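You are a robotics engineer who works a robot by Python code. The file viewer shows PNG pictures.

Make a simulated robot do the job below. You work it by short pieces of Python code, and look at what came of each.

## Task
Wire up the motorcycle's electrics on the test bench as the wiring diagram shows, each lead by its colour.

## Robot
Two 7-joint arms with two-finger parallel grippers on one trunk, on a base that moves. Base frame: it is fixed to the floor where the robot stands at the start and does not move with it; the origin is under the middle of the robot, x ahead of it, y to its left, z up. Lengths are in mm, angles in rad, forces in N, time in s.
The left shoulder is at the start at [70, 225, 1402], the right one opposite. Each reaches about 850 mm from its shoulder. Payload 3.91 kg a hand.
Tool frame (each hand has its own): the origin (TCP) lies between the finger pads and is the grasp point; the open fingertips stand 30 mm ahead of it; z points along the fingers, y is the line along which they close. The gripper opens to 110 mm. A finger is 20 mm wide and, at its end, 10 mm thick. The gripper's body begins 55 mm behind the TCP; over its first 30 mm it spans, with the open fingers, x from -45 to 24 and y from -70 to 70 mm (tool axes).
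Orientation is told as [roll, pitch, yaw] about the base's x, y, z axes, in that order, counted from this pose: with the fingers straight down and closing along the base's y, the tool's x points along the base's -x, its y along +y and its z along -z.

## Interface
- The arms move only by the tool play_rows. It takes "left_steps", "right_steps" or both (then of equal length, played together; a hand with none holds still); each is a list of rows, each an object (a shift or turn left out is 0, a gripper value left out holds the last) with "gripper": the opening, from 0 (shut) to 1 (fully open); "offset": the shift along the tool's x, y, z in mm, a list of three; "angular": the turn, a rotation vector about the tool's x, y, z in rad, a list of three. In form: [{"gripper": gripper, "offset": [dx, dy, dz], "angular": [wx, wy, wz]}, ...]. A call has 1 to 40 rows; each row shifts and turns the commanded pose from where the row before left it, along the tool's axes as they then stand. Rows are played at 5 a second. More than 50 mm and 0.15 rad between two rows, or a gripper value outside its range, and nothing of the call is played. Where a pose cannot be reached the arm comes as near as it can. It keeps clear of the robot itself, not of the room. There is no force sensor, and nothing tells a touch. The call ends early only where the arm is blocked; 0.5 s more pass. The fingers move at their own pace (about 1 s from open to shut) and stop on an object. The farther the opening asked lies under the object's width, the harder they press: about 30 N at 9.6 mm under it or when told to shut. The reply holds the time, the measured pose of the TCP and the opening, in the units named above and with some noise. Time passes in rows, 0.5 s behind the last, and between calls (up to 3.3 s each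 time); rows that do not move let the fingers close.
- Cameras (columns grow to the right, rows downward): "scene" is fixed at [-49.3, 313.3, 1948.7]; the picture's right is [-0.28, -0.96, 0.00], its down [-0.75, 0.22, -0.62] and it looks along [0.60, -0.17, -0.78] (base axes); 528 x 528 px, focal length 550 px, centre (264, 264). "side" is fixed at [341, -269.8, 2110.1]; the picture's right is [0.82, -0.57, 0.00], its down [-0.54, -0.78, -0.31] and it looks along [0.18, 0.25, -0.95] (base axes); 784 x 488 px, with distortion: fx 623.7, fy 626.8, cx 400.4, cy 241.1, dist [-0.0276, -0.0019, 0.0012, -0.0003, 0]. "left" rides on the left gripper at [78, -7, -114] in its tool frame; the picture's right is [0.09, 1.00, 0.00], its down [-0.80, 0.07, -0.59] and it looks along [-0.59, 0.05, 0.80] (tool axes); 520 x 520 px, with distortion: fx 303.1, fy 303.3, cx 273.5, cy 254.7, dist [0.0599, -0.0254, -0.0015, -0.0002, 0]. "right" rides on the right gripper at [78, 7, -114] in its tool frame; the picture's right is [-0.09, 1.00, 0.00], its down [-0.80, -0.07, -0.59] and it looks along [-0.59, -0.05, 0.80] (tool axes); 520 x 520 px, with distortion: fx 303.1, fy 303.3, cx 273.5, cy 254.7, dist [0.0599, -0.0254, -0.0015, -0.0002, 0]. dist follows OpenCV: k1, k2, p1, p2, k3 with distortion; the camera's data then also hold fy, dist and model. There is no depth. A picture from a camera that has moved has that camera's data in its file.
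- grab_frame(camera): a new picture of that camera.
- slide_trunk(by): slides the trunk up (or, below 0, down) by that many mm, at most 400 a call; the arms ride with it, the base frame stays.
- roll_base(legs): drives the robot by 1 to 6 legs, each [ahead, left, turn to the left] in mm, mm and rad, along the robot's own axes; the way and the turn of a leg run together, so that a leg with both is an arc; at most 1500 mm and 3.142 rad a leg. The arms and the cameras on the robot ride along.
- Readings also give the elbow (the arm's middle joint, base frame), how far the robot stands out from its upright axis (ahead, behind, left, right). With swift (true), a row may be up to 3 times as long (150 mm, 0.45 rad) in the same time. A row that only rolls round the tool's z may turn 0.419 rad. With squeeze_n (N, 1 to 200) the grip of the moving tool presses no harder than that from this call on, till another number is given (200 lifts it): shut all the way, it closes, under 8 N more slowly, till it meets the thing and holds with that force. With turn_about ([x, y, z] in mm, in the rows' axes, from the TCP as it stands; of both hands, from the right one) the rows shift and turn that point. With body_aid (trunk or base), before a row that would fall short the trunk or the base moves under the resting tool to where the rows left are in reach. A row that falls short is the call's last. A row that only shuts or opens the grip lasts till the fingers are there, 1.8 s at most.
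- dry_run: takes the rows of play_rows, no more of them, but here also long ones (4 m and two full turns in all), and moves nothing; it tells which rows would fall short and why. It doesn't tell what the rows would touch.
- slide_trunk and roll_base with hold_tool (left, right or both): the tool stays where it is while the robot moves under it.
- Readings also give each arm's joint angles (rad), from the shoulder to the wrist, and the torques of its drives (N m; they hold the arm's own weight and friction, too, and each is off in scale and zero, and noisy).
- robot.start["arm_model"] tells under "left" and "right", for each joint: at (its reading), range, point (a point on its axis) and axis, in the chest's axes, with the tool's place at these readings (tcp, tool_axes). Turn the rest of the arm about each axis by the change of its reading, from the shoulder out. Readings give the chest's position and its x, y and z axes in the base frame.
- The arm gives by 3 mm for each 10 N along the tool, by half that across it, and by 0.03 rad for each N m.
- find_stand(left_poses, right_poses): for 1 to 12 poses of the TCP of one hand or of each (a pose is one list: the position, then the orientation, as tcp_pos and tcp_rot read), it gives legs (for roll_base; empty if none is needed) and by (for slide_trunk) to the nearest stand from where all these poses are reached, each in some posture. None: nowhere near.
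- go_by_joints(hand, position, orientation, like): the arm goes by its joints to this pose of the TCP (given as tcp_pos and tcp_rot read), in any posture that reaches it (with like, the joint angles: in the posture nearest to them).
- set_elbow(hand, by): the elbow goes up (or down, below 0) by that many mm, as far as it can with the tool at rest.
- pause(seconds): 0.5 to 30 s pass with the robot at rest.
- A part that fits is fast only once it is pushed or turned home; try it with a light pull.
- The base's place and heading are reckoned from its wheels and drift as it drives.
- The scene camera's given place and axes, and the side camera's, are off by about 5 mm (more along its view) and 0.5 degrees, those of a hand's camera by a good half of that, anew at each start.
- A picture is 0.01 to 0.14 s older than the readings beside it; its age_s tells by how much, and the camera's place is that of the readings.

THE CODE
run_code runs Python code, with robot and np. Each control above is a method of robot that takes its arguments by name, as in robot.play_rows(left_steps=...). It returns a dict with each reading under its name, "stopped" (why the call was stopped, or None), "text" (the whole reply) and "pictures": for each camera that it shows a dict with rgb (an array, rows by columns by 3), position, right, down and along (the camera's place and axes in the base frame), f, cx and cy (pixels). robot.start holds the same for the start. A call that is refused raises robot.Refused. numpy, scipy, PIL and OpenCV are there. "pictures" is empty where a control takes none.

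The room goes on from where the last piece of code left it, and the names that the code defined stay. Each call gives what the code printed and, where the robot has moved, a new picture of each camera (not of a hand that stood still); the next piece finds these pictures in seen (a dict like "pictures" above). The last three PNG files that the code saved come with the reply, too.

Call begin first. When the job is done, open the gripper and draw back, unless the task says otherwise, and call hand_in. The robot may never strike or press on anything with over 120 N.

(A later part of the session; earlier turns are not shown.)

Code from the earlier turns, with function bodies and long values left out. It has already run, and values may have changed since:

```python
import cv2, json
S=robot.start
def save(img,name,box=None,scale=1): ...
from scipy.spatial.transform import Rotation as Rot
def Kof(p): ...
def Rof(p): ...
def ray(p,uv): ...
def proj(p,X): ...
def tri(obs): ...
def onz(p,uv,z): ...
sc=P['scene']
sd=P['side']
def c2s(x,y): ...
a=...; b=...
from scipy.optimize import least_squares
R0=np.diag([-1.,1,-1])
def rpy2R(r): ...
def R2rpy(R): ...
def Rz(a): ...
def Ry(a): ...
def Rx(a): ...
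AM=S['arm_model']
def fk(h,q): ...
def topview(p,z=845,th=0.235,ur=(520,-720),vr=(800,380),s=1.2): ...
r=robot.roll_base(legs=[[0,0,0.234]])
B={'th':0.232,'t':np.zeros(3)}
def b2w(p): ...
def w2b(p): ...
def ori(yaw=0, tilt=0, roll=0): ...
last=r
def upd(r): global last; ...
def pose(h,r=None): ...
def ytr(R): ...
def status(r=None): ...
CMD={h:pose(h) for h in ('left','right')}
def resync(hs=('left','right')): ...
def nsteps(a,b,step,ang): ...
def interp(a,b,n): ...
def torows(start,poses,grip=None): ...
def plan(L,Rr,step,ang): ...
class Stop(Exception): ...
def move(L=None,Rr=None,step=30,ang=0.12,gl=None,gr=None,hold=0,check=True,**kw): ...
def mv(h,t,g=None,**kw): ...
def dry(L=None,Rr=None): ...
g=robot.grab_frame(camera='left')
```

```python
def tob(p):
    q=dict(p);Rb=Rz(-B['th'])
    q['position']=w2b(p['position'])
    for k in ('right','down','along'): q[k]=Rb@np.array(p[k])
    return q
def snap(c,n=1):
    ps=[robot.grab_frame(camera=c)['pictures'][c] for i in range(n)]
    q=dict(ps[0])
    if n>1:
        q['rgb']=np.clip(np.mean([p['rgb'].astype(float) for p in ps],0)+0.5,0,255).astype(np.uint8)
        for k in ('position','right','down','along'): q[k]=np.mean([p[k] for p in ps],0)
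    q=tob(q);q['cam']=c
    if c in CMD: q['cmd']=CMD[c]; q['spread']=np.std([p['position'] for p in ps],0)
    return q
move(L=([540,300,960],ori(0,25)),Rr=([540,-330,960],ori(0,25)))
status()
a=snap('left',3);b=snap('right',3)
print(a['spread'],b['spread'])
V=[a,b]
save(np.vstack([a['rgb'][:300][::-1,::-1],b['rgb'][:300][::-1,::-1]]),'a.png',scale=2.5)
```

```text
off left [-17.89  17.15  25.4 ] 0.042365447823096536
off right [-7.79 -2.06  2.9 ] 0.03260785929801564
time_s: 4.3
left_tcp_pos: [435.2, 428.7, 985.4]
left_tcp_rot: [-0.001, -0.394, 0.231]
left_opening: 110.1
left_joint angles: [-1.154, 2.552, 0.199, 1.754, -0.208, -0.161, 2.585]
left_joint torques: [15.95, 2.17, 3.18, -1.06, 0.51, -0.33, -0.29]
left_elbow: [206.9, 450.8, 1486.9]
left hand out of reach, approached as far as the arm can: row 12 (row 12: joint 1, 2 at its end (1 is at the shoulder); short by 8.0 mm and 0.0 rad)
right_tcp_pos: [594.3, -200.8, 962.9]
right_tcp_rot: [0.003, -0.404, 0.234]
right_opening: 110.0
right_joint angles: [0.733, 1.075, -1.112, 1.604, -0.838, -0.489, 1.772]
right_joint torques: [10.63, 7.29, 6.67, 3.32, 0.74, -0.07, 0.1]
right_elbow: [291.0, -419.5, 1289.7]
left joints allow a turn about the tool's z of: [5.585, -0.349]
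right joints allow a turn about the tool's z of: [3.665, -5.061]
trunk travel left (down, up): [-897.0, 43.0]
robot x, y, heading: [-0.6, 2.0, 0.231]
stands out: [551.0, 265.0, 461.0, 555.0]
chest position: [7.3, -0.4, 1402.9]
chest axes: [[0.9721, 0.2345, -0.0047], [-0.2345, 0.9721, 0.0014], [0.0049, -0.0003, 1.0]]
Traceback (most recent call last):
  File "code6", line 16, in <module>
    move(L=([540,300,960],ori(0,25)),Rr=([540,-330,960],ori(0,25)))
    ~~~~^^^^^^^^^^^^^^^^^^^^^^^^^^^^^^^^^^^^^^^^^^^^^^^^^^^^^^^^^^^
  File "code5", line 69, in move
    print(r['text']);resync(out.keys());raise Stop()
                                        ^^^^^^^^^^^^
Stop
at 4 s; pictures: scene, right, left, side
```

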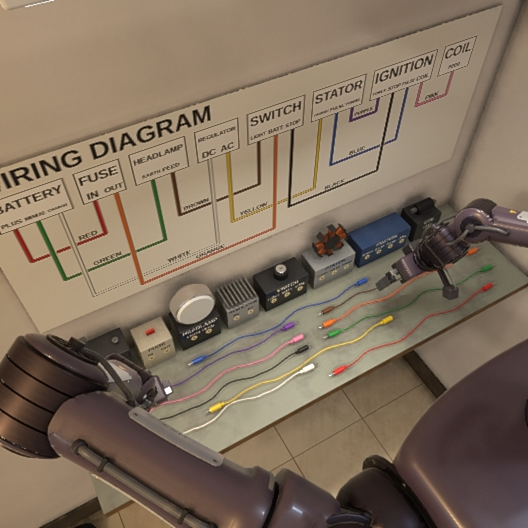

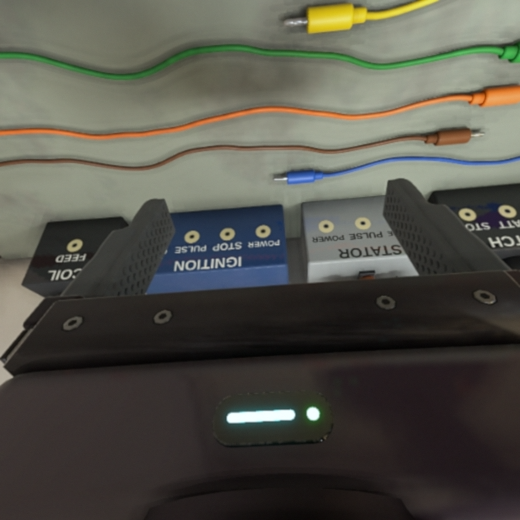

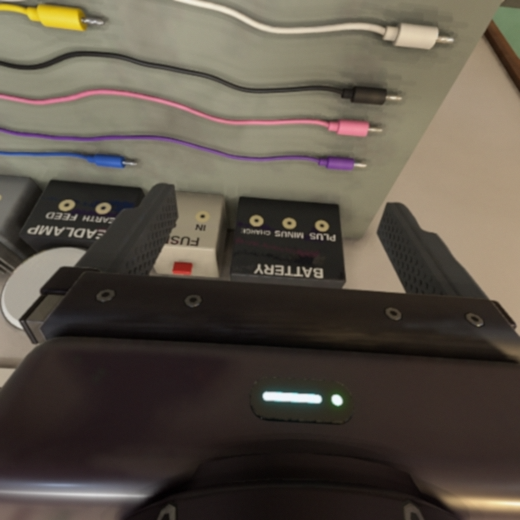

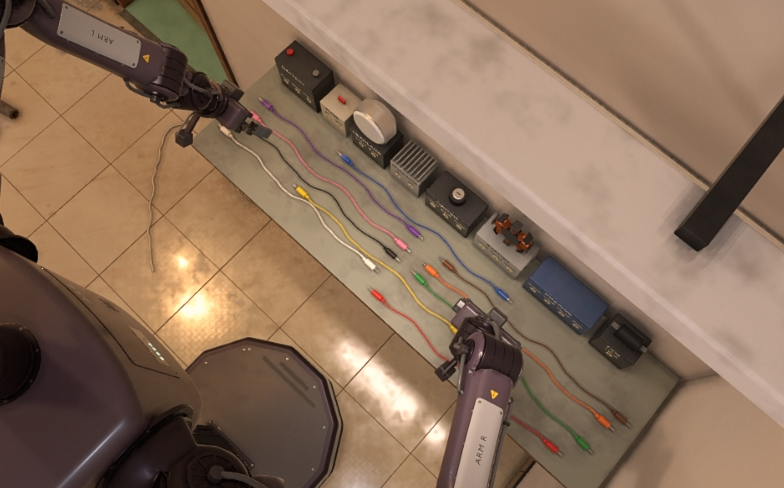

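```python
def limits(h): 
    r=np.array(AM[h]['range']);return r[:,0],r[:,1]
def swivel(h,pts):
    s=pts[1];e=pts[3];w=pts[5];n=(w-s)/np.linalg.norm(w-s)
    d=np.array([0,0,-1.]);d=d-n*(n@d);d/=np.linalg.norm(d)
    o=np.cross(n,d); o=o if h=='left' else -o
    return np.degrees(np.arctan2((e-s)@o,(e-s)@d))
def ik(h,p,R,sw,q0=None,lim=True):
    # p,R in chest frame; sw: elbow swivel (deg) outward from straight down
    lo,hi=limits(h)
    if q0 is None: q0=np.array([0.3,0.4,-0.3,1.4,0,-0.8,0.3])
    def f(q):
        pp,RR,pts,ax=fk(h,q)
        return np.r_[pp-p,300*Rot.from_matrix(RR@R.T).as_rotvec(),(swivel(h,pts)-sw)*0.5]
    s=least_squares(f,np.clip(q0,lo+1e-3,hi-1e-3),bounds=(lo,hi) if lim else (-np.inf,np.inf),max_nfev=60)
    pp,RR,pts,ax=fk(h,s.x)
    return s.x,np.linalg.norm(s.fun[:6]),pts,swivel(h,pts),min((s.x-lo).min(),(hi-s.x).min())
for h in CMD: print(h,swivel(h,fk(h,last[h+'_joint angles'])[2]))
for cz in (1400,1300):
  for name,p,R in (('grasp',[440,-250,865-cz],ori(-90,25)),('grasp far',[500,-300,865-cz],ori(-90,25)),('ins',[570,-150,895-cz],ori(0,25)),('ins2',[570,-300,895-cz],ori(0,25))):
    for sw in (0,15,30,45,60):
        q,e,pts,s,mg=ik('right',np.array(p,float),R,sw)
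        print(cz,name,sw,q,'err %.1f sw %.0f margin %.2f'%(e,s,mg),'elbow',pts[3].round())
```

```text
left 154.61635424062243
right 91.28983438791161
1400 grasp 0 [ 0.22 -0.   -0.45  1.15  1.47 -1.27  0.57] err 1.5 sw 1 margin 0.00 elbow [ 151. -217. -288.]
1400 grasp 15 [ 0.24  0.13 -0.64  1.18  1.39 -1.46  0.77] err 0.0 sw 15 margin 0.07 elbow [ 153. -253. -286.]
1400 grasp 30 [ 0.16  0.34 -0.64  1.42  0.43 -1.59  1.72] err 0.0 sw 30 margin 0.42 elbow [ 127. -316. -280.]
1400 grasp 45 [ 0.28  0.34 -0.46  1.29 -1.08 -1.55  3.  ] err 0.9 sw 37 margin 0.00 elbow [ 162. -317. -269.]
1400 grasp 60 [ 0.28  0.35 -0.48  1.28 -1.07 -1.55  3.  ] err 2.4 sw 38 margin 0.00 elbow [ 163. -319. -269.]
1400 grasp far 0 [ 0.36  0.01 -0.3   0.97  1.17 -1.24  0.71] err 0.0 sw 0 margin 0.30 elbow [ 190. -224. -273.]
1400 grasp far 15 [ 0.32  0.15 -0.46  1.07  0.93 -1.4   1.04] err 0.0 sw 15 margin 0.54 elbow [ 178. -262. -276.]
1400 grasp far 30 [ 0.28  0.31 -0.47  1.21  0.11 -1.5   1.82] err 0.0 sw 30 margin 0.51 elbow [ 163. -309. -272.]
1400 grasp far 45 [ 0.43  0.38 -0.5   1.09 -0.86 -1.43  2.73] err 0.0 sw 45 margin 0.27 elbow [ 200. -329. -248.]
1400 grasp far 60 [ 0.54  0.41 -0.64  1.01 -1.08 -1.32  3.  ] err 0.5 sw 55 margin 0.00 elbow [ 224. -335. -231.]
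1400 ins 0 [ 0.17 -0.03 -0.21  1.33  0.17 -1.08  0.05] err 0.0 sw 0 margin 0.37 elbow [ 138. -213. -291.]
1400 ins 15 [ 0.22  0.14 -0.35  1.33 -0.11 -1.08  0.47] err 0.0 sw 15 margin 0.54 elbow [ 150. -260. -286.]
1400 ins 30 [ 0.31  0.28 -0.5   1.32 -0.37 -1.04  0.86] err 0.0 sw 30 margin 0.68 elbow [ 172. -300. -271.]
1400 ins 45 [ 0.44  0.4  -0.71  1.29 -0.55 -0.96  1.21] err 0.0 sw 45 margin 0.80 elbow [ 200. -330. -248.]
1400 ins 60 [ 0.6   0.49 -0.95  1.27 -0.65 -0.85  1.5 ] err 0.0 sw 60 margin 0.81 elbow [ 229. -351. -219.]
1400 ins2 0 [ 0.17  0.03  0.21  1.33 -0.17 -1.08 -0.05] err 0.0 sw 0 margin 0.43 elbow [ 138. -238. -291.]
1400 ins2 15 [ 0.18  0.2   0.07  1.31 -0.41 -1.02  0.34] err 0.0 sw 15 margin 0.60 elbow [ 137. -286. -285.]
1400 ins2 30 [ 0.21  0.36 -0.11  1.29 -0.57 -0.94  0.67] err 0.0 sw 30 margin 0.76 elbow [ 146. -330. -270.]
1400 ins2 45 [ 0.29  0.52 -0.32  1.27 -0.66 -0.83  0.96] err 0.0 sw 45 margin 0.80 elbow [ 160. -368. -247.]
1400 ins2 60 [ 0.4   0.65 -0.58  1.27 -0.7  -0.71  1.21] err 0.0 sw 60 margin 0.77 elbow [ 178. -399. -219.]
1300 grasp 0 [ 0.14  0.03  0.02  1.6  -1.22 -2.01  2.73] err 0.4 sw 5 margin 0.00 elbow [ 129. -235. -294.]
1300 grasp 15 [ 0.1   0.18 -0.16  1.67 -0.8  -1.91  2.48] err 0.0 sw 15 margin 0.10 elbow [ 116. -277. -292.]
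1300 grasp 30 [ 0.13  0.41 -0.5   1.73  0.12 -1.85  1.91] err 0.0 sw 30 margin 0.15 elbow [ 121. -336. -274.]
1300 grasp 45 [ 0.36  0.54 -0.93  1.64  0.97 -1.94  1.37] err 0.0 sw 45 margin 0.07 elbow [ 170. -366. -245.]
1300 grasp 60 [ 0.47  0.56 -1.1   1.6   1.22 -2.01  1.22] err 0.7 sw 51 margin 0.00 elbow [ 193. -370. -230.]
1300 grasp far 0 [ 0.39  0.09  0.1   1.27 -1.47 -1.96  2.89] err 1.6 sw 11 margin 0.00 elbow [ 199. -255. -268.]
1300 grasp far 15 [ 0.37  0.14  0.04  1.31 -1.34 -1.9   2.81] err 0.0 sw 15 margin 0.11 elbow [ 192. -268. -269.]
1300 grasp far 30 [ 0.26  0.38 -0.42  1.52  0.18 -1.77  1.71] err 0.0 sw 30 margin 0.24 elbow [ 157. -329. -267.]
1300 grasp far 45 [ 0.56  0.44 -0.97  1.26  1.47 -1.95  0.77] err 0.0 sw 45 margin 0.00 elbow [ 223. -339. -229.]
1300 grasp far 60 [ 0.57  0.45 -0.99  1.27  1.47 -1.96  0.78] err 1.9 sw 46 margin 0.00 elbow [ 224. -341. -227.]
1300 ins 0 [ 0.2  -0.03 -0.26  1.59  0.4  -1.35 -0.15] err 0.0 sw -0 margin 0.37 elbow [ 144. -212. -290.]
1300 ins 15 [ 0.25  0.15 -0.25  1.58 -0.44 -1.34  0.71] err 0.0 sw 15 margin 0.55 elbow [ 158. -266. -283.]
1300 ins 30 [ 0.38  0.3  -0.37  1.52 -0.9  -1.24  1.27] err 0.0 sw 30 margin 0.57 elbow [ 192. -307. -260.]
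1300 ins 45 [ 0.53  0.43 -0.58  1.49 -1.06 -1.1   1.6 ] err 0.0 sw 45 margin 0.41 elbow [ 221. -340. -230.]
1300 ins 60 [ 0.7   0.54 -0.84  1.48 -1.09 -0.94  1.83] err 0.0 sw 60 margin 0.37 elbow [ 247. -366. -194.]
1300 ins2 0 [ 0.19  0.03  0.25  1.59 -0.4  -1.35  0.15] err 0.0 sw 0 margin 0.43 elbow [ 144. -239. -290.]
1300 ins2 15 [ 0.24  0.22  0.16  1.52 -0.88 -1.25  0.73] err 0.0 sw 15 margin 0.58 elbow [ 155. -295. -279.]
1300 ins2 30 [ 0.29  0.4  -0.01  1.49 -1.05 -1.11  1.07] err 0.0 sw 30 margin 0.41 elbow [ 164. -343. -258.]
1300 ins2 45 [ 0.36  0.58 -0.22  1.48 -1.09 -0.95  1.31] err 0.0 sw 45 margin 0.37 elbow [ 174. -386. -230.]
1300 ins2 60 [ 0.47  0.74 -0.48  1.48 -1.07 -0.8   1.5 ] err 0.0 sw 60 margin 0.40 elbow [ 187. -420. -195.]
at 4 s; pictures: none, as the robot has not moved
```

```python
r=upd(robot.set_elbow(hand='right',by=-150));status()
r=upd(robot.set_elbow(hand='left',by=-340));status()
print(r['text'])
for h in CMD: print(h,swivel(h,fk(h,last[h+'_joint angles'])[2]),swivel(h,fk(h,S[h+'_joint angles'])[2]))
```

```text
left [522.13 319.41 984.7 ] yaw/tilt/roll [-0.12 22.69 -0.16] open 110.1 elbow [ 302.91  390.11 1485.4 ] q [-1.15  2.55  0.2   1.75 -0.21 -0.16  2.58]
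right [ 532.17 -330.92  963.3 ] yaw/tilt/roll [ 0.19 23.09  0.05] open 110.0 elbow [ 124.67 -352.61 1133.8 ] q [ 0.12  0.44  0.09  1.56 -1.04 -1.05  1.02]
base [-0.22  2.11] -0.001 chest z 1401.8 t 6.5
left [522.03 319.43 984.8 ] yaw/tilt/roll [-0.12 22.69 -0.16] open 110.1 elbow [ 302.91  390.11 1485.4 ] q [-1.15  2.55  0.2   1.75 -0.21 -0.16  2.58]
right [ 531.69 -331.22  963.4 ] yaw/tilt/roll [ 0.19 23.09  0.05] open 110.0 elbow [ 124.67 -352.61 1133.8 ] q [ 0.12  0.44  0.09  1.56 -1.04 -1.04  1.02]
base [-0.22  2.11] -0.001 chest z 1401.8 t 6.9
time_s: 6.9
left_tcp_pos: [434.6, 430.9, 984.8]
left_tcp_rot: [-0.003, -0.396, 0.231]
left_opening: 110.1
left_joint angles: [-1.15, 2.548, 0.201, 1.752, -0.209, -0.159, 2.58]
left_joint torques: [15.6, 2.09, 3.23, -0.92, 0.55, -0.41, -0.22]
left_elbow: [205.1, 449.3, 1485.4]
left hand out of reach, approached as far as the arm can: row 1
right_tcp_pos: [593.6, -200.1, 963.4]
right_tcp_rot: [0.001, -0.403, 0.235]
right_opening: 110.0
right_joint angles: [0.12, 0.442, 0.093, 1.564, -1.045, -1.045, 1.018]
right_joint torques: [9.66, 6.9, 2.8, 7.74, 0.55, 0.26, 0.08]
right_elbow: [202.4, -314.5, 1133.8]
trunk travel left (down, up): [-897.0, 43.0]
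robot x, y, heading: [-0.7, 2.0, 0.231]
stands out: [551.0, 265.0, 464.0, 450.0]
chest position: [4.7, 2.1, 1401.8]
chest axes: [[0.9721, 0.2345, -0.0038], [-0.2345, 0.9721, -0.0001], [0.0037, 0.0009, 1.0]]
left 154.3581111039132 119.90332742221051
right 32.30410149072444 89.98436894248184
at 7 s; pictures: scene, side
```

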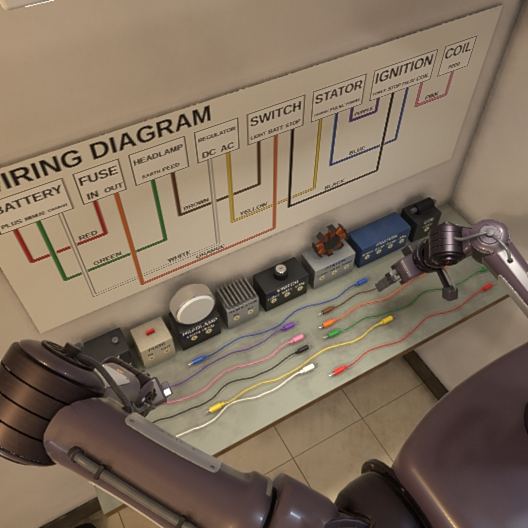

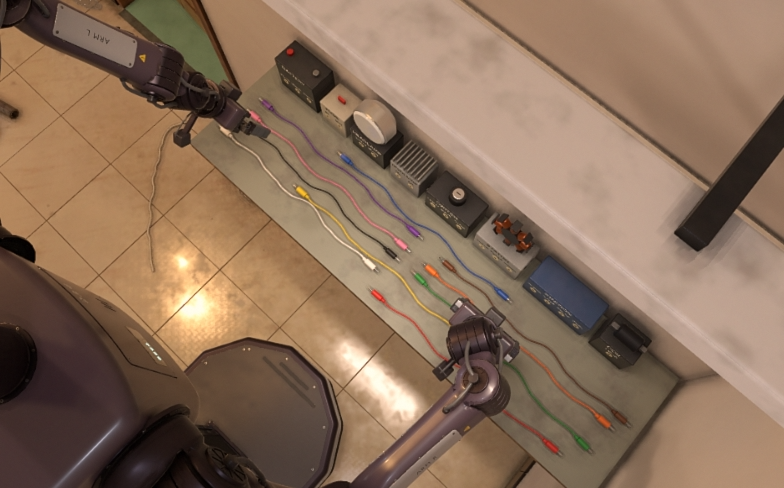

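```python
resync()
move(L=([440,400,1090],ori(0,20)));status()
def tochest(p,R):
    C=np.array(last['chest axes']).T;c=np.array(last['chest position'])
    return C.T@(b2w(p)-c), C.T@Rz(B['th'])@R
def gbj(h,p,R,sw=30):
    q,e,pts,s,mg=ik(h,*tochest(p,R),sw);print('like',q,e,mg)
    r=upd(robot.go_by_joints(hand=h,position=b2w(p).tolist(),orientation=R2rpy(Rz(B['th'])@R).tolist(),like=q.tolist()))
    resync([h]);return r
gbj('left',[450,330,1040],ori(0,25),35);status()
```

```text
left [ 435.67  400.56 1092.  ] yaw/tilt/roll [-0.04 19.94  0.05] open 110.1 elbow [ 147.57  484.14 1534.3 ] q [-0.41  2.12 -0.15  2.07 -0.53 -0.04  2.23]
right [ 531.8  -330.74  963.5 ] yaw/tilt/roll [ 0.19 23.09  0.05] open 110.0 elbow [ 127.33 -354.37 1136.3 ] q [ 0.12  0.44  0.09  1.56 -1.05 -1.05  1.02]
base [-0.22  2.11] -0.001 chest z 1400.4 t 9.3
like [-0.03  0.64  0.16  1.96 -1.47 -0.93  1.59] 2.4144216060587014 8.881784197001252e-16
left [ 451.07  329.62 1041.1 ] yaw/tilt/roll [ 0.23 24.75  0.26] open 110.1 elbow [  78.53  460.69 1214.  ] q [-0.04  0.89 -0.01  2.   -1.31 -0.78  1.72]
right [ 531.78 -330.83  963.5 ] yaw/tilt/roll [ 0.19 23.09  0.05] open 110.0 elbow [ 123.87 -352.94 1138.1 ] q [ 0.12  0.44  0.09  1.55 -1.03 -1.04  1.01]
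base [-0.12  2.08] -0.001 chest z 1404.0 t 12.3
at 12 s; pictures: scene, left, side
```

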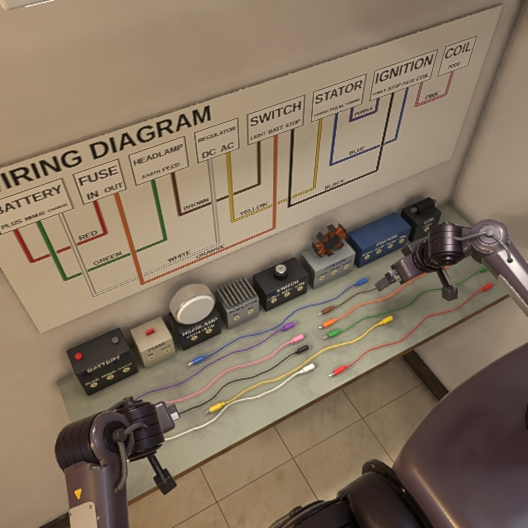

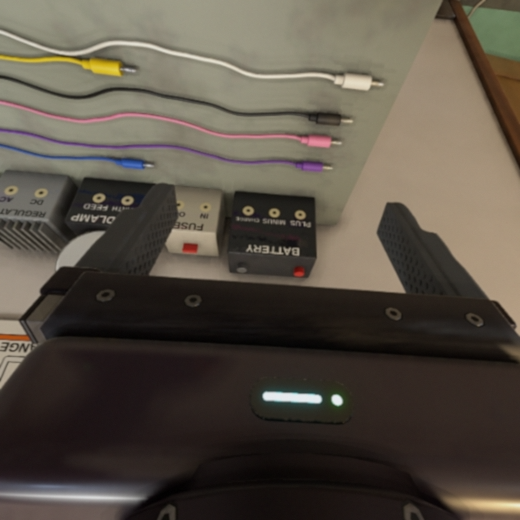

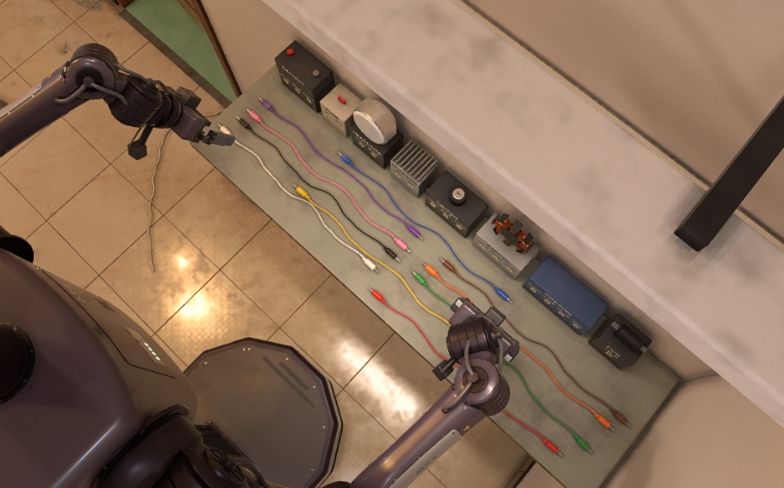

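```python
def snapp(h,n=3):
    q=snap(h,n);q['meas']=pose(h);return q
V=[]
for yl,yr in ((330,-470),(210,-370),(100,-250)):
    move(L=([570,yl,935],ori(0,25)),Rr=([570,yr,935],ori(0,25)),hold=2)
    V+=[snapp('left'),snapp('right')]
    status()
move(L=([570,280,935],ori(0,25)),Rr=([570,-90,935],ori(0,25)),hold=2)
V+=[snapp('left'),snapp('right')];status()
print([v['spread'] for v in V])
def tile(ims,cols):
    ims=list(ims)
    while len(ims)%cols: ims.append(np.zeros_like(ims[0]))
    return np.vstack([np.hstack(ims[i:i+cols]) for i in range(0,len(ims),cols)])
save(tile([V[i]['rgb'][100:300][::-1,::-1] for i in (0,2,4)],1),'a.png',scale=2.5)
save(tile([V[i]['rgb'][100:300][::-1,::-1] for i in (7,5,3,1)],1),'b.png',scale=2.2)
```

```text
left [568.61 327.85 935.6 ] yaw/tilt/roll [-0.26 25.38 -0.31] open 110.1 elbow [ 163.41  408.98 1183.5 ] q [ 0.33  0.68 -0.38  1.38 -0.84 -0.76  1.2 ]
right [ 568.46 -467.43  935.8 ] yaw/tilt/roll [-0.46 25.1   0.  ] open 110.0 elbow [ 158.2  -396.81 1171.7 ] q [ 0.29  0.61  0.11  1.11 -0.91 -0.76  0.71]
base [-0.22  2.11] -0.001 chest z 1401.9 t 15.1
left [568.94 209.19 934.6 ] yaw/tilt/roll [-0.26 25.38 -0.31] open 110.1 elbow [ 176.74  363.19 1160.2 ] q [ 0.36  0.52 -0.52  1.45 -0.76 -0.96  1.27]
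right [ 570.24 -369.    935.  ] yaw/tilt/roll [-0.46 25.1   0.  ] open 110.0 elbow [ 146.91 -367.63 1147.8 ] q [ 0.21  0.49  0.02  1.34 -0.84 -0.9   0.83]
base [-0.22  2.11] -0.001 chest z 1401.7 t 17.3
left [567.55  99.37 935.5 ] yaw/tilt/roll [-0.26 25.38 -0.31] open 110.1 elbow [ 205.32  310.61 1147.9 ] q [ 0.44  0.33 -0.69  1.41 -0.6  -1.11  1.26]
right [ 569.39 -249.91  935.4 ] yaw/tilt/roll [-0.46 25.1   0.  ] open 110.0 elbow [ 149.18 -327.58 1131.4 ] q [ 0.2   0.37 -0.18  1.48 -0.67 -1.06  0.89]
base [-0.22  2.11] -0.001 chest z 1401.7 t 18.8
left [568.72 280.04 935.4 ] yaw/tilt/roll [-0.26 25.38 -0.31] open 110.1 elbow [ 168.98  392.98 1175.8 ] q [ 0.34  0.62 -0.44  1.43 -0.81 -0.84  1.24]
right [569.98 -87.39 936.2 ] yaw/tilt/roll [-0.46 25.1   0.  ] open 110.0 elbow [ 185.71 -282.57 1127.6 ] q [ 0.34  0.23 -0.58  1.42 -0.34 -1.19  0.94]
base [-0.22  2.11] -0.001 chest z 1401.5 t 21.5
[array([0., 0., 0.]), array([0., 0., 0.]), array([0., 0., 0.]), array([0., 0., 0.]), array([0., 0., 0.]), array([0., 0., 0.]), array([0., 0., 0.]), array([0., 0., 0.])]
at 22 s; pictures: scene, right, left, side, a.png, b.png
```

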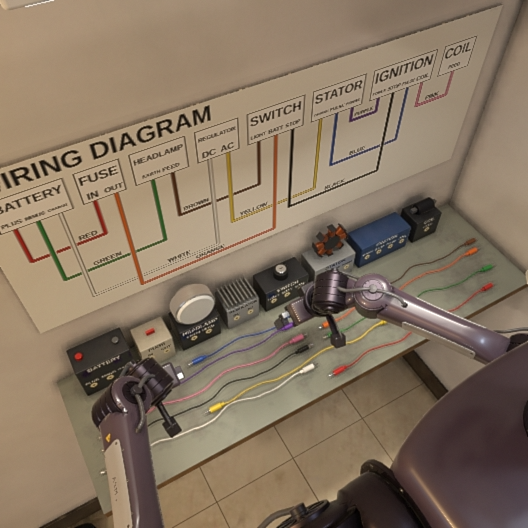

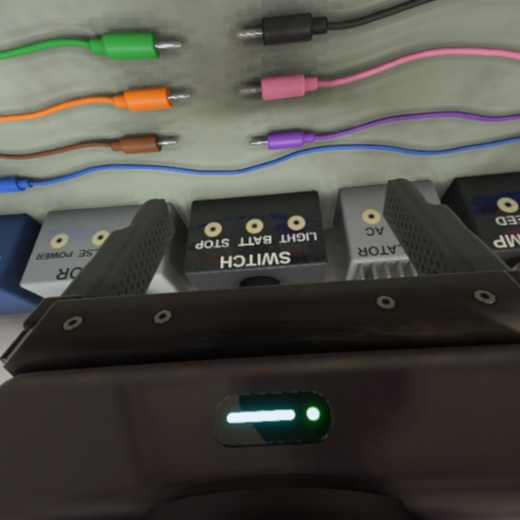

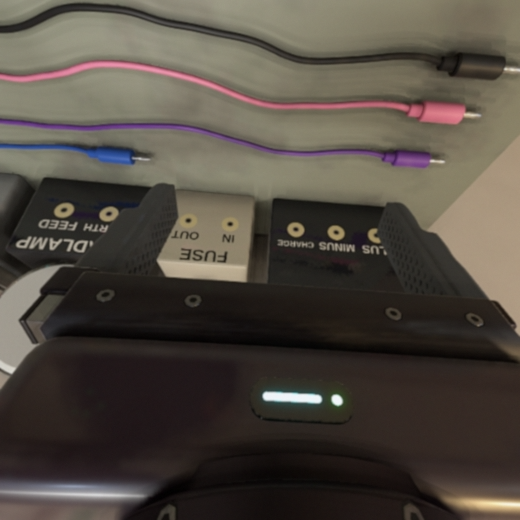

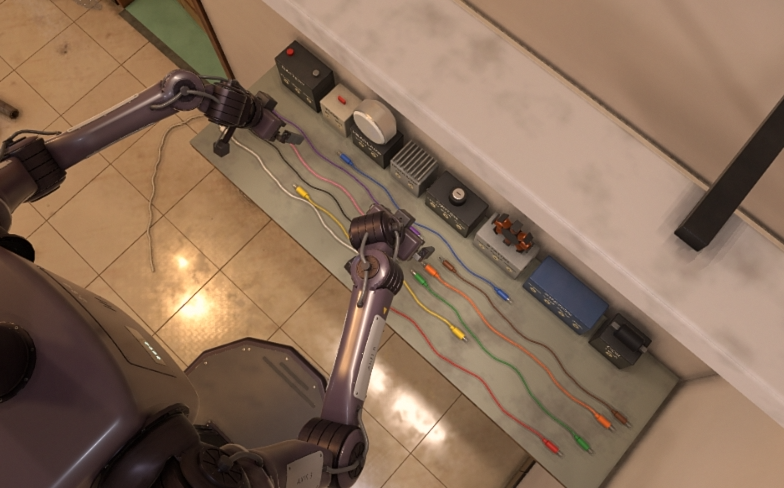

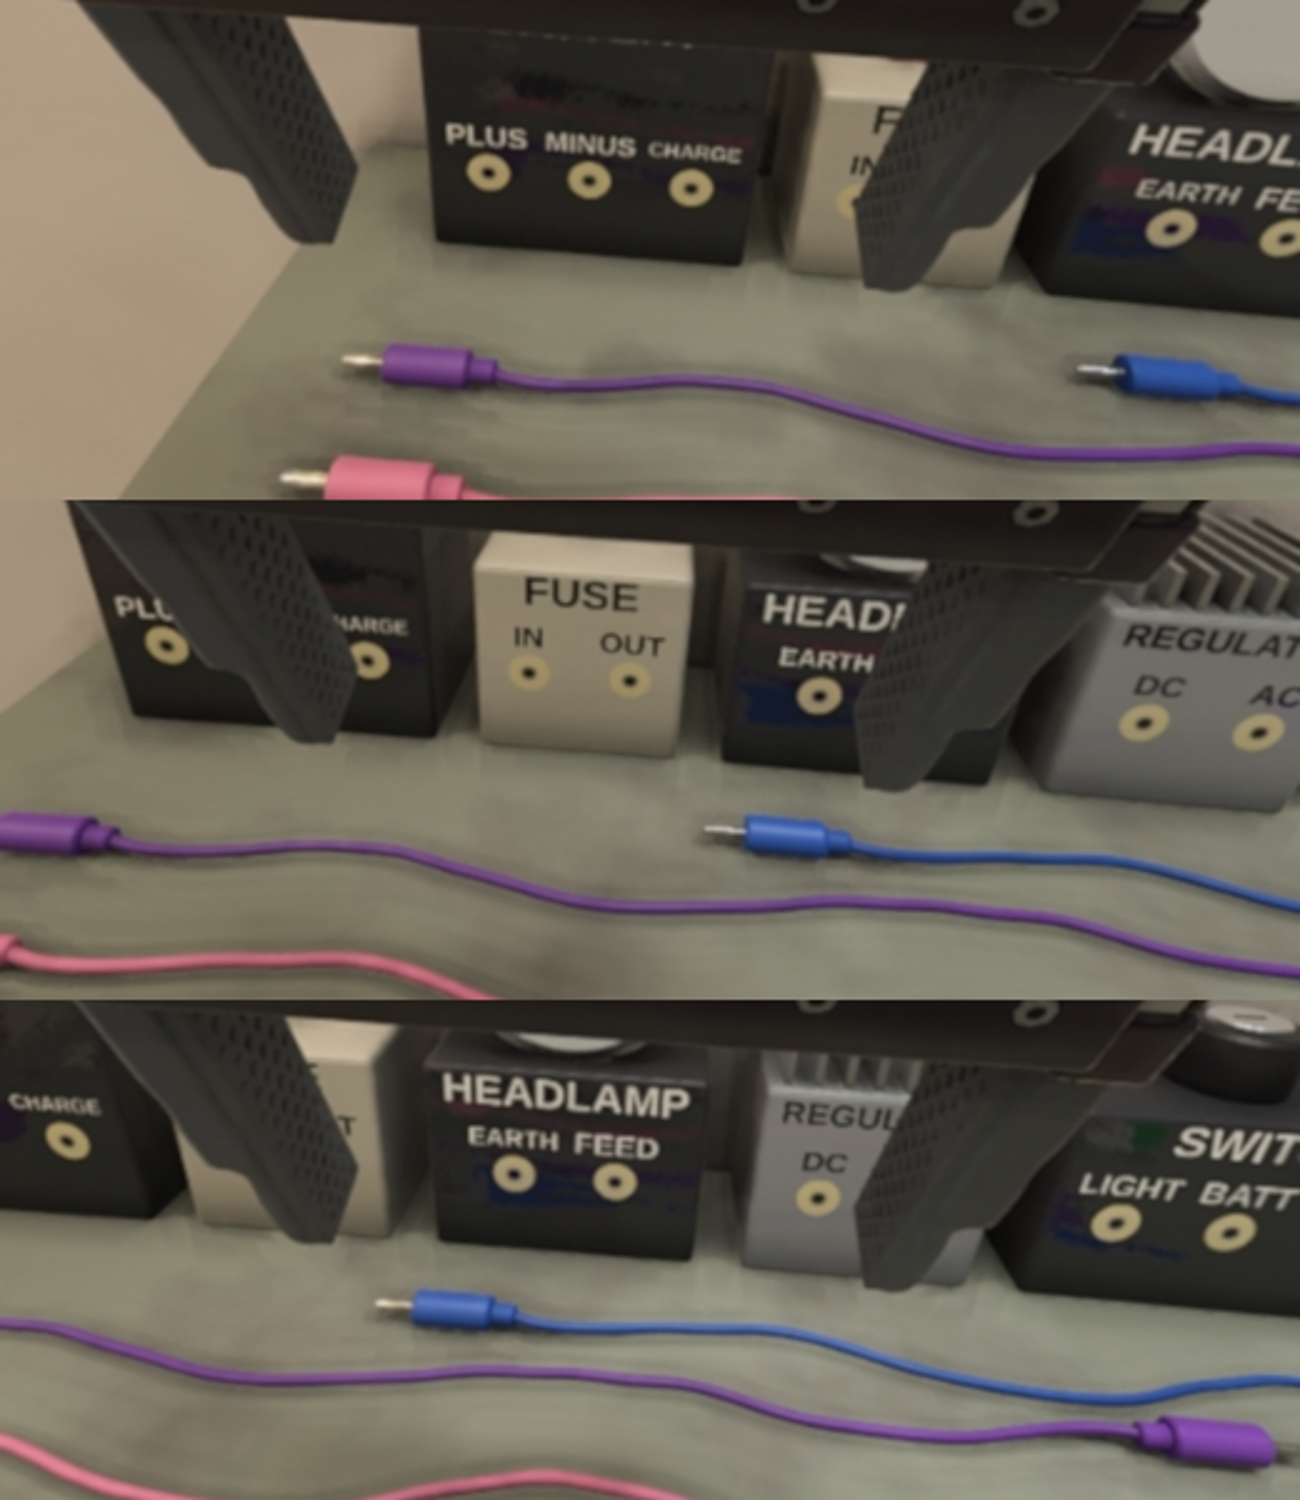

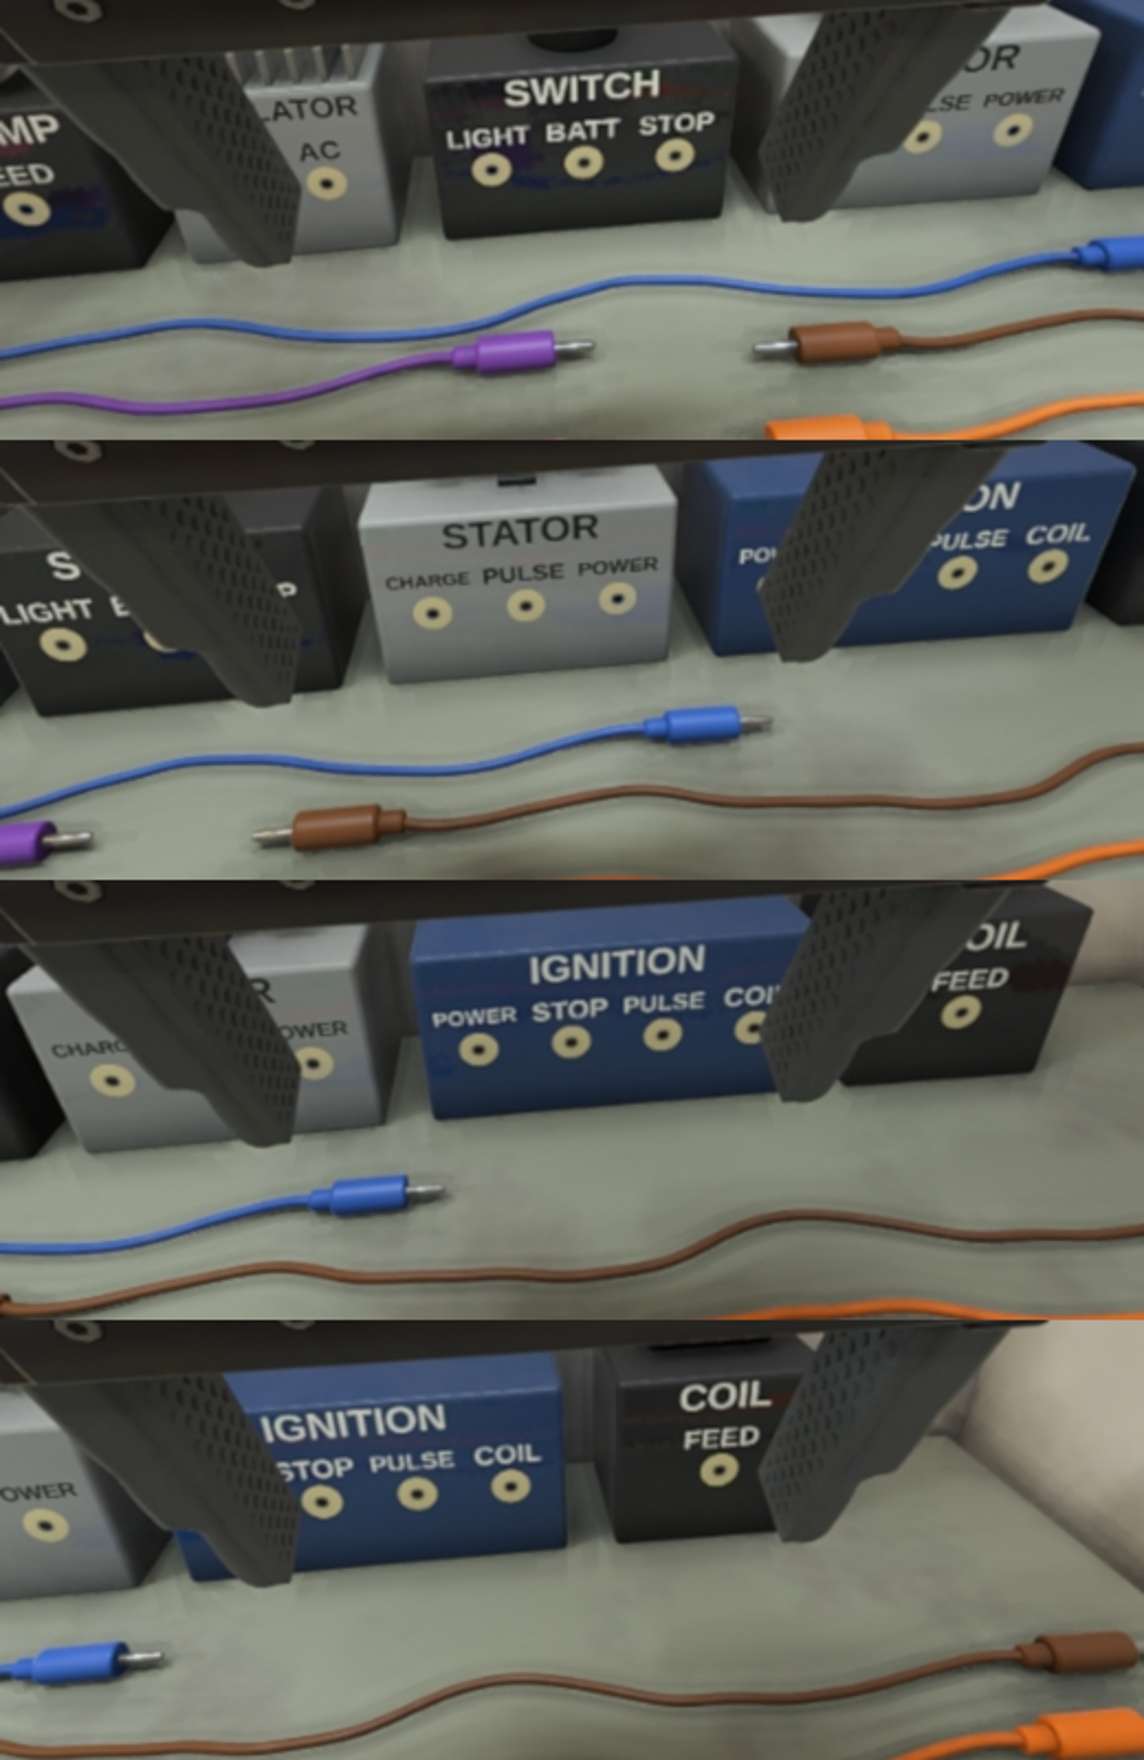

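```python
for L,Rr in ((([590,330,915],ori(-20,30)),([590,-130,915],ori(-20,30))),
             (([560,200,930],ori(25,20)),([560,-260,930],ori(25,20))),
             (([480,200,1000],ori(0,15)),([480,-260,1000],ori(0,15))),
             (([500,120,940],ori(-15,40)),([500,-340,940],ori(-15,40))),
             (([600,60,915],ori(0,25,12)),([600,-390,915],ori(0,25,12))),
             (([600,230,915],ori(0,25,-12)),([600,-200,915],ori(0,25,-12)))):
    move(L=L,Rr=Rr,hold=2)
    V+=[snapp('left'),snapp('right')]
    status()
for v in V:
    p,R=v['meas'];print(v['cam'],R.T@(v['position']-p),np.degrees(Rot.from_matrix(Rof(v)@R).as_rotvec()), p-v['cmd'][0])
save(tile([v['rgb'][:300][::-1,::-1] for v in V[8:]],3),'a.png')
```

```text
left [587.43 330.49 914.7 ] yaw/tilt/roll [-20.51  30.08  -0.4 ] open 110.1 elbow [ 176.6   415.63 1195.5 ] q [ 0.41  0.71 -0.48  1.2  -0.79 -0.44  0.83]
right [ 589.86 -127.64  916.3 ] yaw/tilt/roll [-20.31  30.02  -0.15] open 110.0 elbow [ 199.65 -291.82 1139.8 ] q [ 0.4   0.28 -0.74  1.32 -0.02 -1.18  1.09]
base [-0.22  2.11] -0.001 chest z 1401.5 t 23.0
left [558.83 199.87 929.3 ] yaw/tilt/roll [24.6  20.   -0.11] open 110.1 elbow [ 181.97  317.05 1139.  ] q [ 0.34  0.34 -0.42  1.41 -0.7  -1.27  1.5 ]
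right [ 559.53 -259.91  931.8 ] yaw/tilt/roll [24.7  20.11  0.16] open 110.0 elbow [ 176.27 -346.   1146.6 ] q [ 0.32  0.42 -0.14  1.32 -1.08 -0.92  0.74]
base [-0.22  2.11] -0.001 chest z 1402.6 t 25.9
left [478.8  200.38 999.9 ] yaw/tilt/roll [-0.19 15.3  -0.28] open 110.1 elbow [ 120.78  193.31 1104.  ] q [ 0.11 -0.13  0.25  1.78 -1.32 -1.65  1.04]
right [ 480.02 -258.08 1001.6 ] yaw/tilt/roll [-0.32 15.07 -0.11] open 110.0 elbow [ 177.14 -429.74 1210.5 ] q [ 0.42  0.78 -0.51  1.75 -1.46 -0.82  1.99]
base [-0.22  2.11] -0.001 chest z 1401.4 t 28.6
left [498.73 120.35 939.1 ] yaw/tilt/roll [-15.07  40.28  -0.13] open 110.1 elbow [ 112.55  388.12 1151.3 ] q [ 0.12  0.61 -0.74  1.78 -0.14 -0.83  0.83]
right [ 499.85 -337.68  941.2 ] yaw/tilt/roll [-15.18  39.82  -0.13] open 110.0 elbow [ 102.39 -475.58 1239.8 ] q [ 0.09  1.03 -0.69  1.78 -0.17 -0.81  1.47]
base [-0.22  2.11] -0.001 chest z 1402.4 t 30.7
left [598.07  58.04 915.8 ] yaw/tilt/roll [-0.18 25.15 11.81] open 110.1 elbow [ 236.92  243.86 1151.6 ] q [ 0.55  0.11 -0.85  1.12 -0.07 -1.24  0.81]
right [ 599.52 -388.14  915.6 ] yaw/tilt/roll [-0.11 25.16 11.97] open 110.0 elbow [ 209.03 -427.41 1228.1 ] q [ 0.58  0.79 -0.65  0.99 -0.86 -0.25  1.26]
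base [-0.32  2.13] -0.001 chest z 1401.5 t 32.4
left [599.53 227.76 914.9 ] yaw/tilt/roll [ -0.69  25.47 -12.04] open 110.1 elbow [ 170.13  291.29 1127.1 ] q [ 0.29  0.21 -0.02  1.24 -0.72 -0.93  0.75]
right [ 600.07 -197.05  915.5 ] yaw/tilt/roll [ -0.21  25.23 -12.01] open 110.0 elbow [ 247.5  -349.37 1191.6 ] q [ 0.65  0.49 -0.93  1.25 -0.67 -1.02  1.4 ]
base [-0.22  2.11] -0.001 chest z 1400.7 t 34.5
left [  77.92   -7.   -113.52] [ 29.38  26.87 -81.98] [-1.39 -2.15  0.6 ]
right [  77.9     6.28 -112.01] [ 27.74  30.18 -91.39] [-1.54  2.57  0.8 ]
left [  77.5    -6.59 -114.43] [ 29.35  26.86 -81.91] [-1.06 -0.81 -0.4 ]
right [  77.4     5.6  -113.44] [ 27.74  30.17 -91.45] [0.24 1.   0.  ]
left [  76.54   -7.74 -114.19] [ 29.48  26.84 -81.94] [-2.45 -0.63  0.5 ]
right [  77.48    7.25 -113.36] [ 27.68  30.18 -91.42] [-0.61  0.09  0.4 ]
left [  77.82   -7.28 -112.92] [ 29.37  27.05 -81.91] [-1.28  0.04  0.4 ]
right [  77.      6.02 -113.36] [ 27.65  30.04 -91.36] [-0.02  2.61  1.2 ]
left [  76.96   -7.89 -112.01] [ 29.57  26.87 -81.85] [-2.57  0.49 -0.3 ]
right [  77.41    5.94 -112.2 ] [ 27.66  30.15 -91.42] [-0.14  2.36  1.3 ]
left [  78.59   -8.1  -114.14] [ 29.46  26.89 -81.82] [-1.17 -0.13 -0.7 ]
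right [  77.81    7.81 -113.45] [ 27.45  30.18 -91.58] [-0.47  0.09  1.8 ]
left [  77.85   -7.52 -113.11] [ 29.56  26.96 -81.79] [-1.2   0.38 -0.1 ]
right [  77.46    6.17 -112.83] [ 27.54  30.3  -91.46] [0.02 1.92 1.6 ]
left [  78.28   -8.54 -115.21] [ 29.38  26.96 -81.79] [-1.27  0.35 -0.9 ]
right [  77.52    5.07 -113.21] [ 27.59  30.13 -91.5 ] [-0.15  2.32  1.2 ]
left [  77.41   -5.23 -113.73] [ 29.53  26.82 -81.79] [-1.93 -1.96  0.8 ]
right [  78.43    6.62 -112.43] [ 27.54  30.1  -91.58] [-0.48  1.86  0.6 ]
left [  77.95   -6.74 -114.58] [ 29.54  26.82 -81.74] [-0.47 -2.24 -0.1 ]
right [  77.41    5.16 -112.95] [ 27.51  29.99 -91.42] [0.07 2.95 0.5 ]
at 35 s; pictures: scene, right, left, side, a.png
```

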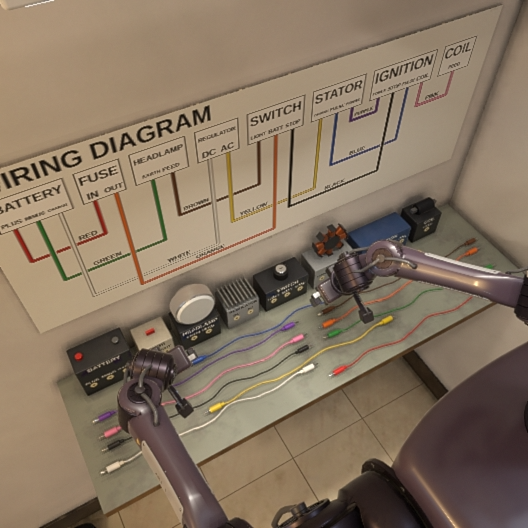

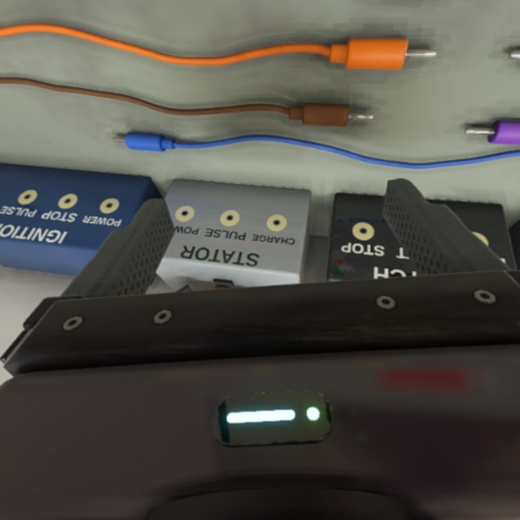

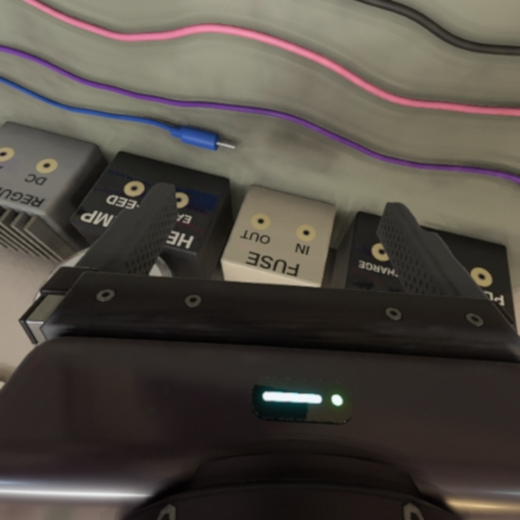

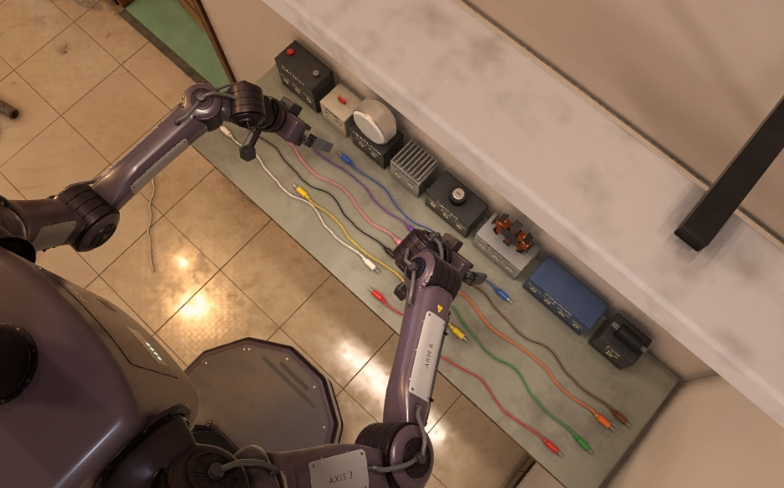

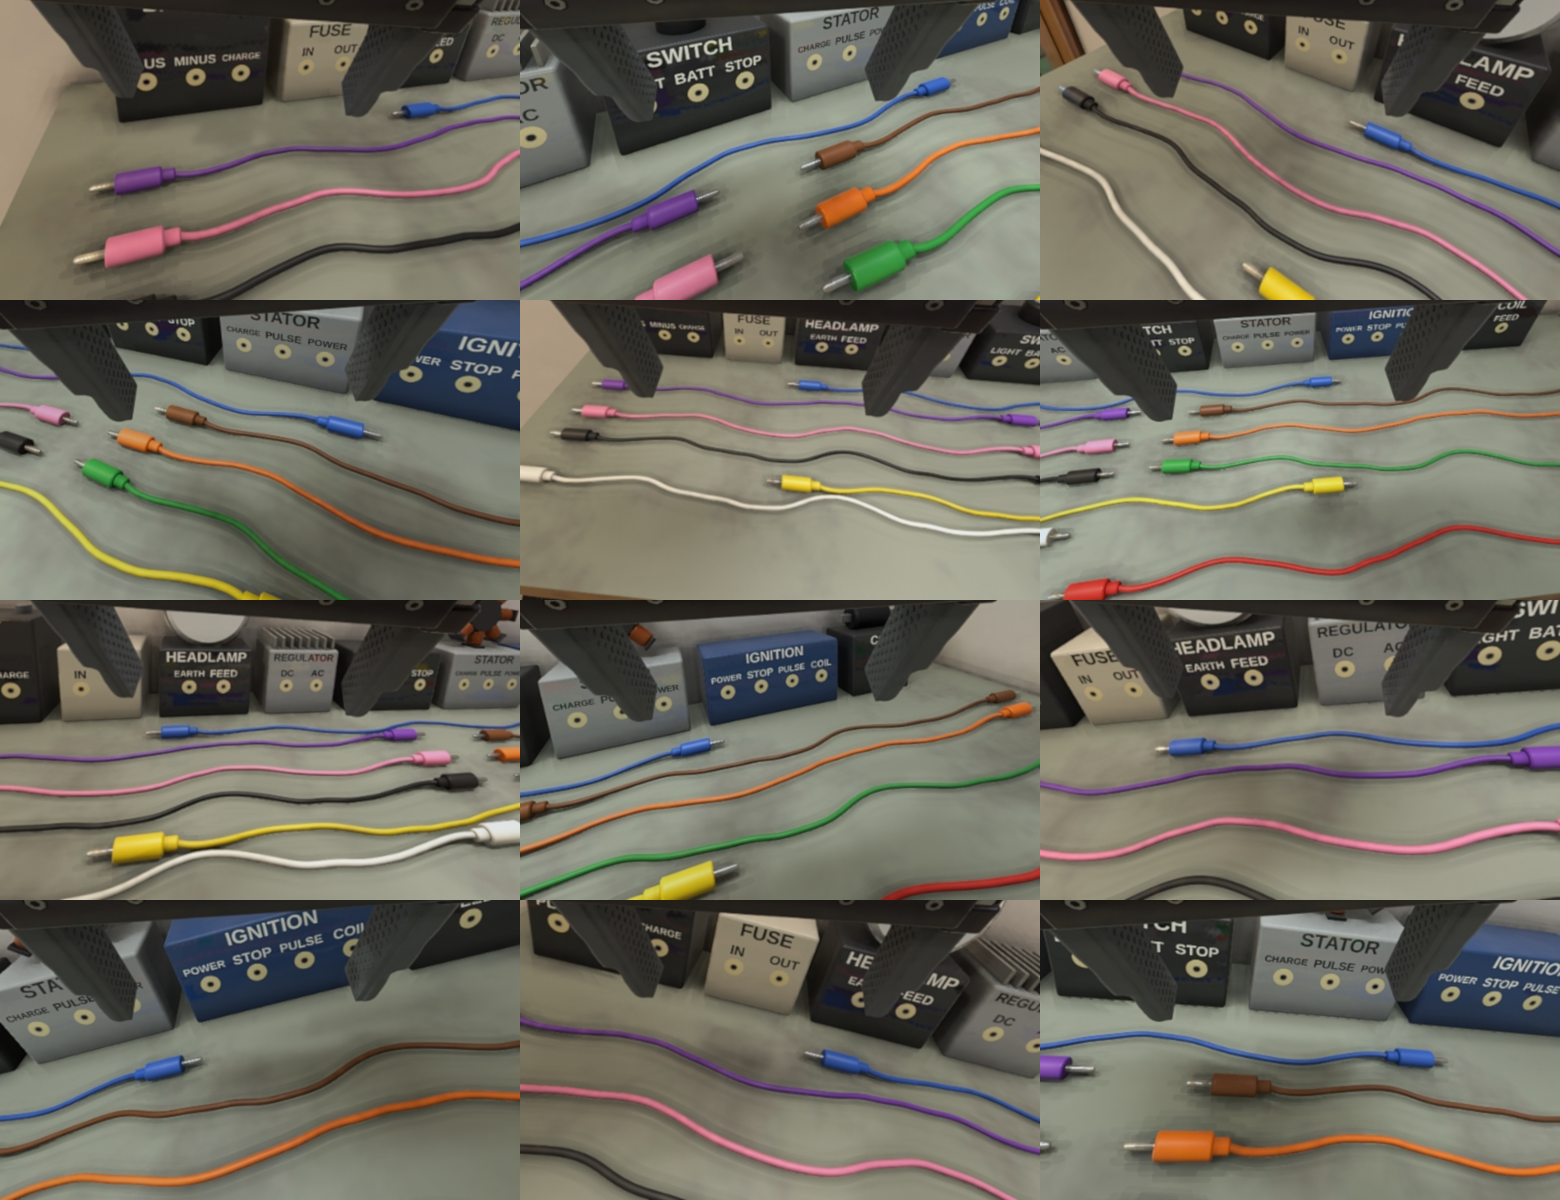

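```python
for v in V:
    p,R=v['cmd'];print(v['cam'],v['position']-p-R@np.array([78,-7 if v['cam']=='left' else 7,-114]),np.degrees(Rot.from_matrix(Rof(v)@R).as_rotvec()))
NAMES=['BAT_PLUS','BAT_MINUS','BAT_CHARGE','FUSE_IN','FUSE_OUT','HL_EARTH','HL_FEED','REG_DC','REG_AC','SW_LIGHT','SW_BATT','SW_STOP','ST_CHARGE','ST_PULSE','ST_POWER','IG_POWER','IG_STOP','IG_PULSE','IG_COIL','COIL_FEED']
def onx(p,uv,x):
    v=ray(p,uv);return p['position']+v*(x-p['position'][0])/v[0]
def un(x,y,s,k,h=200): # tile (flipped) coords to pixel
    return (519-(x/s-0.5), 299-(y/s-k*h-0.5))
print(tri([(V[0],un(691,188,2.5,0)),(V[2],un(369,661,2.5,1)),(V[4],un(67,1141,2.5,2))]))
print(tri([(V[2],un(1144,722,2.5,1)),(V[4],un(818,1198,2.5,2))]))
print(tri([(V[7],un(1013,130,2.2,0)),(V[5],un(617,598,2.2,1)),(V[3],un(313,1064,2.2,2)),(V[1],un(45,1526,2.2,3))]))
print(tri([(V[3],un(961,1012,2.2,2)),(V[1],un(719,1471,2.2,3))]))
def faceview(p,x=668,ur=(430,-620),zr=(930,830),s=1.4):
    us=np.arange(ur[0],ur[1],-1/s);zs=np.arange(zr[0],zr[1],-1/s)
    U,Z=np.meshgrid(us,zs)
    X=np.c_[np.full(U.size,x),U.ravel(),Z.ravel()]
    uv=proj(p,X).astype(np.float32)
    c=(X-p['position'])@Rof(p).T
    uv[(c[:,2]<1)|(np.hypot(c[:,0],c[:,1])>1.35*c[:,2])]=-10
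    uv=uv.reshape(U.shape+(2,))
    return cv2.remap(p['rgb'],uv[...,0],uv[...,1],cv2.INTER_CUBIC)
save(np.vstack([faceview(V[i]) for i in range(8)]),'a.png')
```

```text
left [-1.6  -1.24 -0.55] [ 29.33  27.48 -81.89]
right [-0.67  2.8  -1.15] [ 27.59  30.53 -91.71]
left [-1.28  0.52 -0.55] [ 29.3   27.47 -81.82]
right [ 0.95  0.55 -0.45] [ 27.59  30.52 -91.77]
left [-1.71 -0.45  0.55] [ 29.43  27.45 -81.85]
right [ 0.08  1.28 -0.15] [ 27.53  30.54 -91.74]
left [-1.15  0.67 -1.25] [ 29.31  27.66 -81.81]
right [1.09 2.57 0.85] [ 27.5   30.39 -91.68]
left [-0.71  0.47 -1.63] [ 29.11  27.42 -81.89]
right [ 1.11  1.65 -0.03] [ 27.42  30.45 -91.5 ]
left [-1.69 -0.55 -0.75] [ 29.21  27.16 -82.07]
right [-0.74  1.27  1.15] [ 27.51  30.34 -91.91]
left [-1.32  0.63 -1.43] [ 29.5   27.45 -81.74]
right [0.77 1.84 0.47] [ 27.4   30.59 -91.65]
left [-2.75 -0.6  -0.79] [ 29.48  27.27 -81.66]
right [0.45 0.68 1.31] [ 27.27  30.17 -91.51]
left [-1.52  0.44  0.94] [ 29.45  27.17 -81.76]
right [-0.41  2.15 -1.37] [ 27.62  30.33 -91.6 ]
left [-1.13 -0.59 -0.57] [ 29.42  27.48 -82.14]
right [ 0.85  1.36 -0.26] [ 27.54  30.26 -91.54]
(array([678.8 , 304.72, 853.27]), [[-0.3, 1.0], [0.6, -0.1], [-0.3, -0.9]])
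(array([682.06,  30.22, 851.38]), [[-0.0, -0.0], [-0.0, 0.0]])
(array([ 673.5 , -286.57,  854.68]), [[0.2, -0.7], [-0.5, -0.2], [0.2, -0.2], [0.0, 1.2]])
(array([ 670.28, -544.99,  856.43]), [[-0.1, -0.9], [0.1, 1.0]])
at 35 s; pictures: a.png
```

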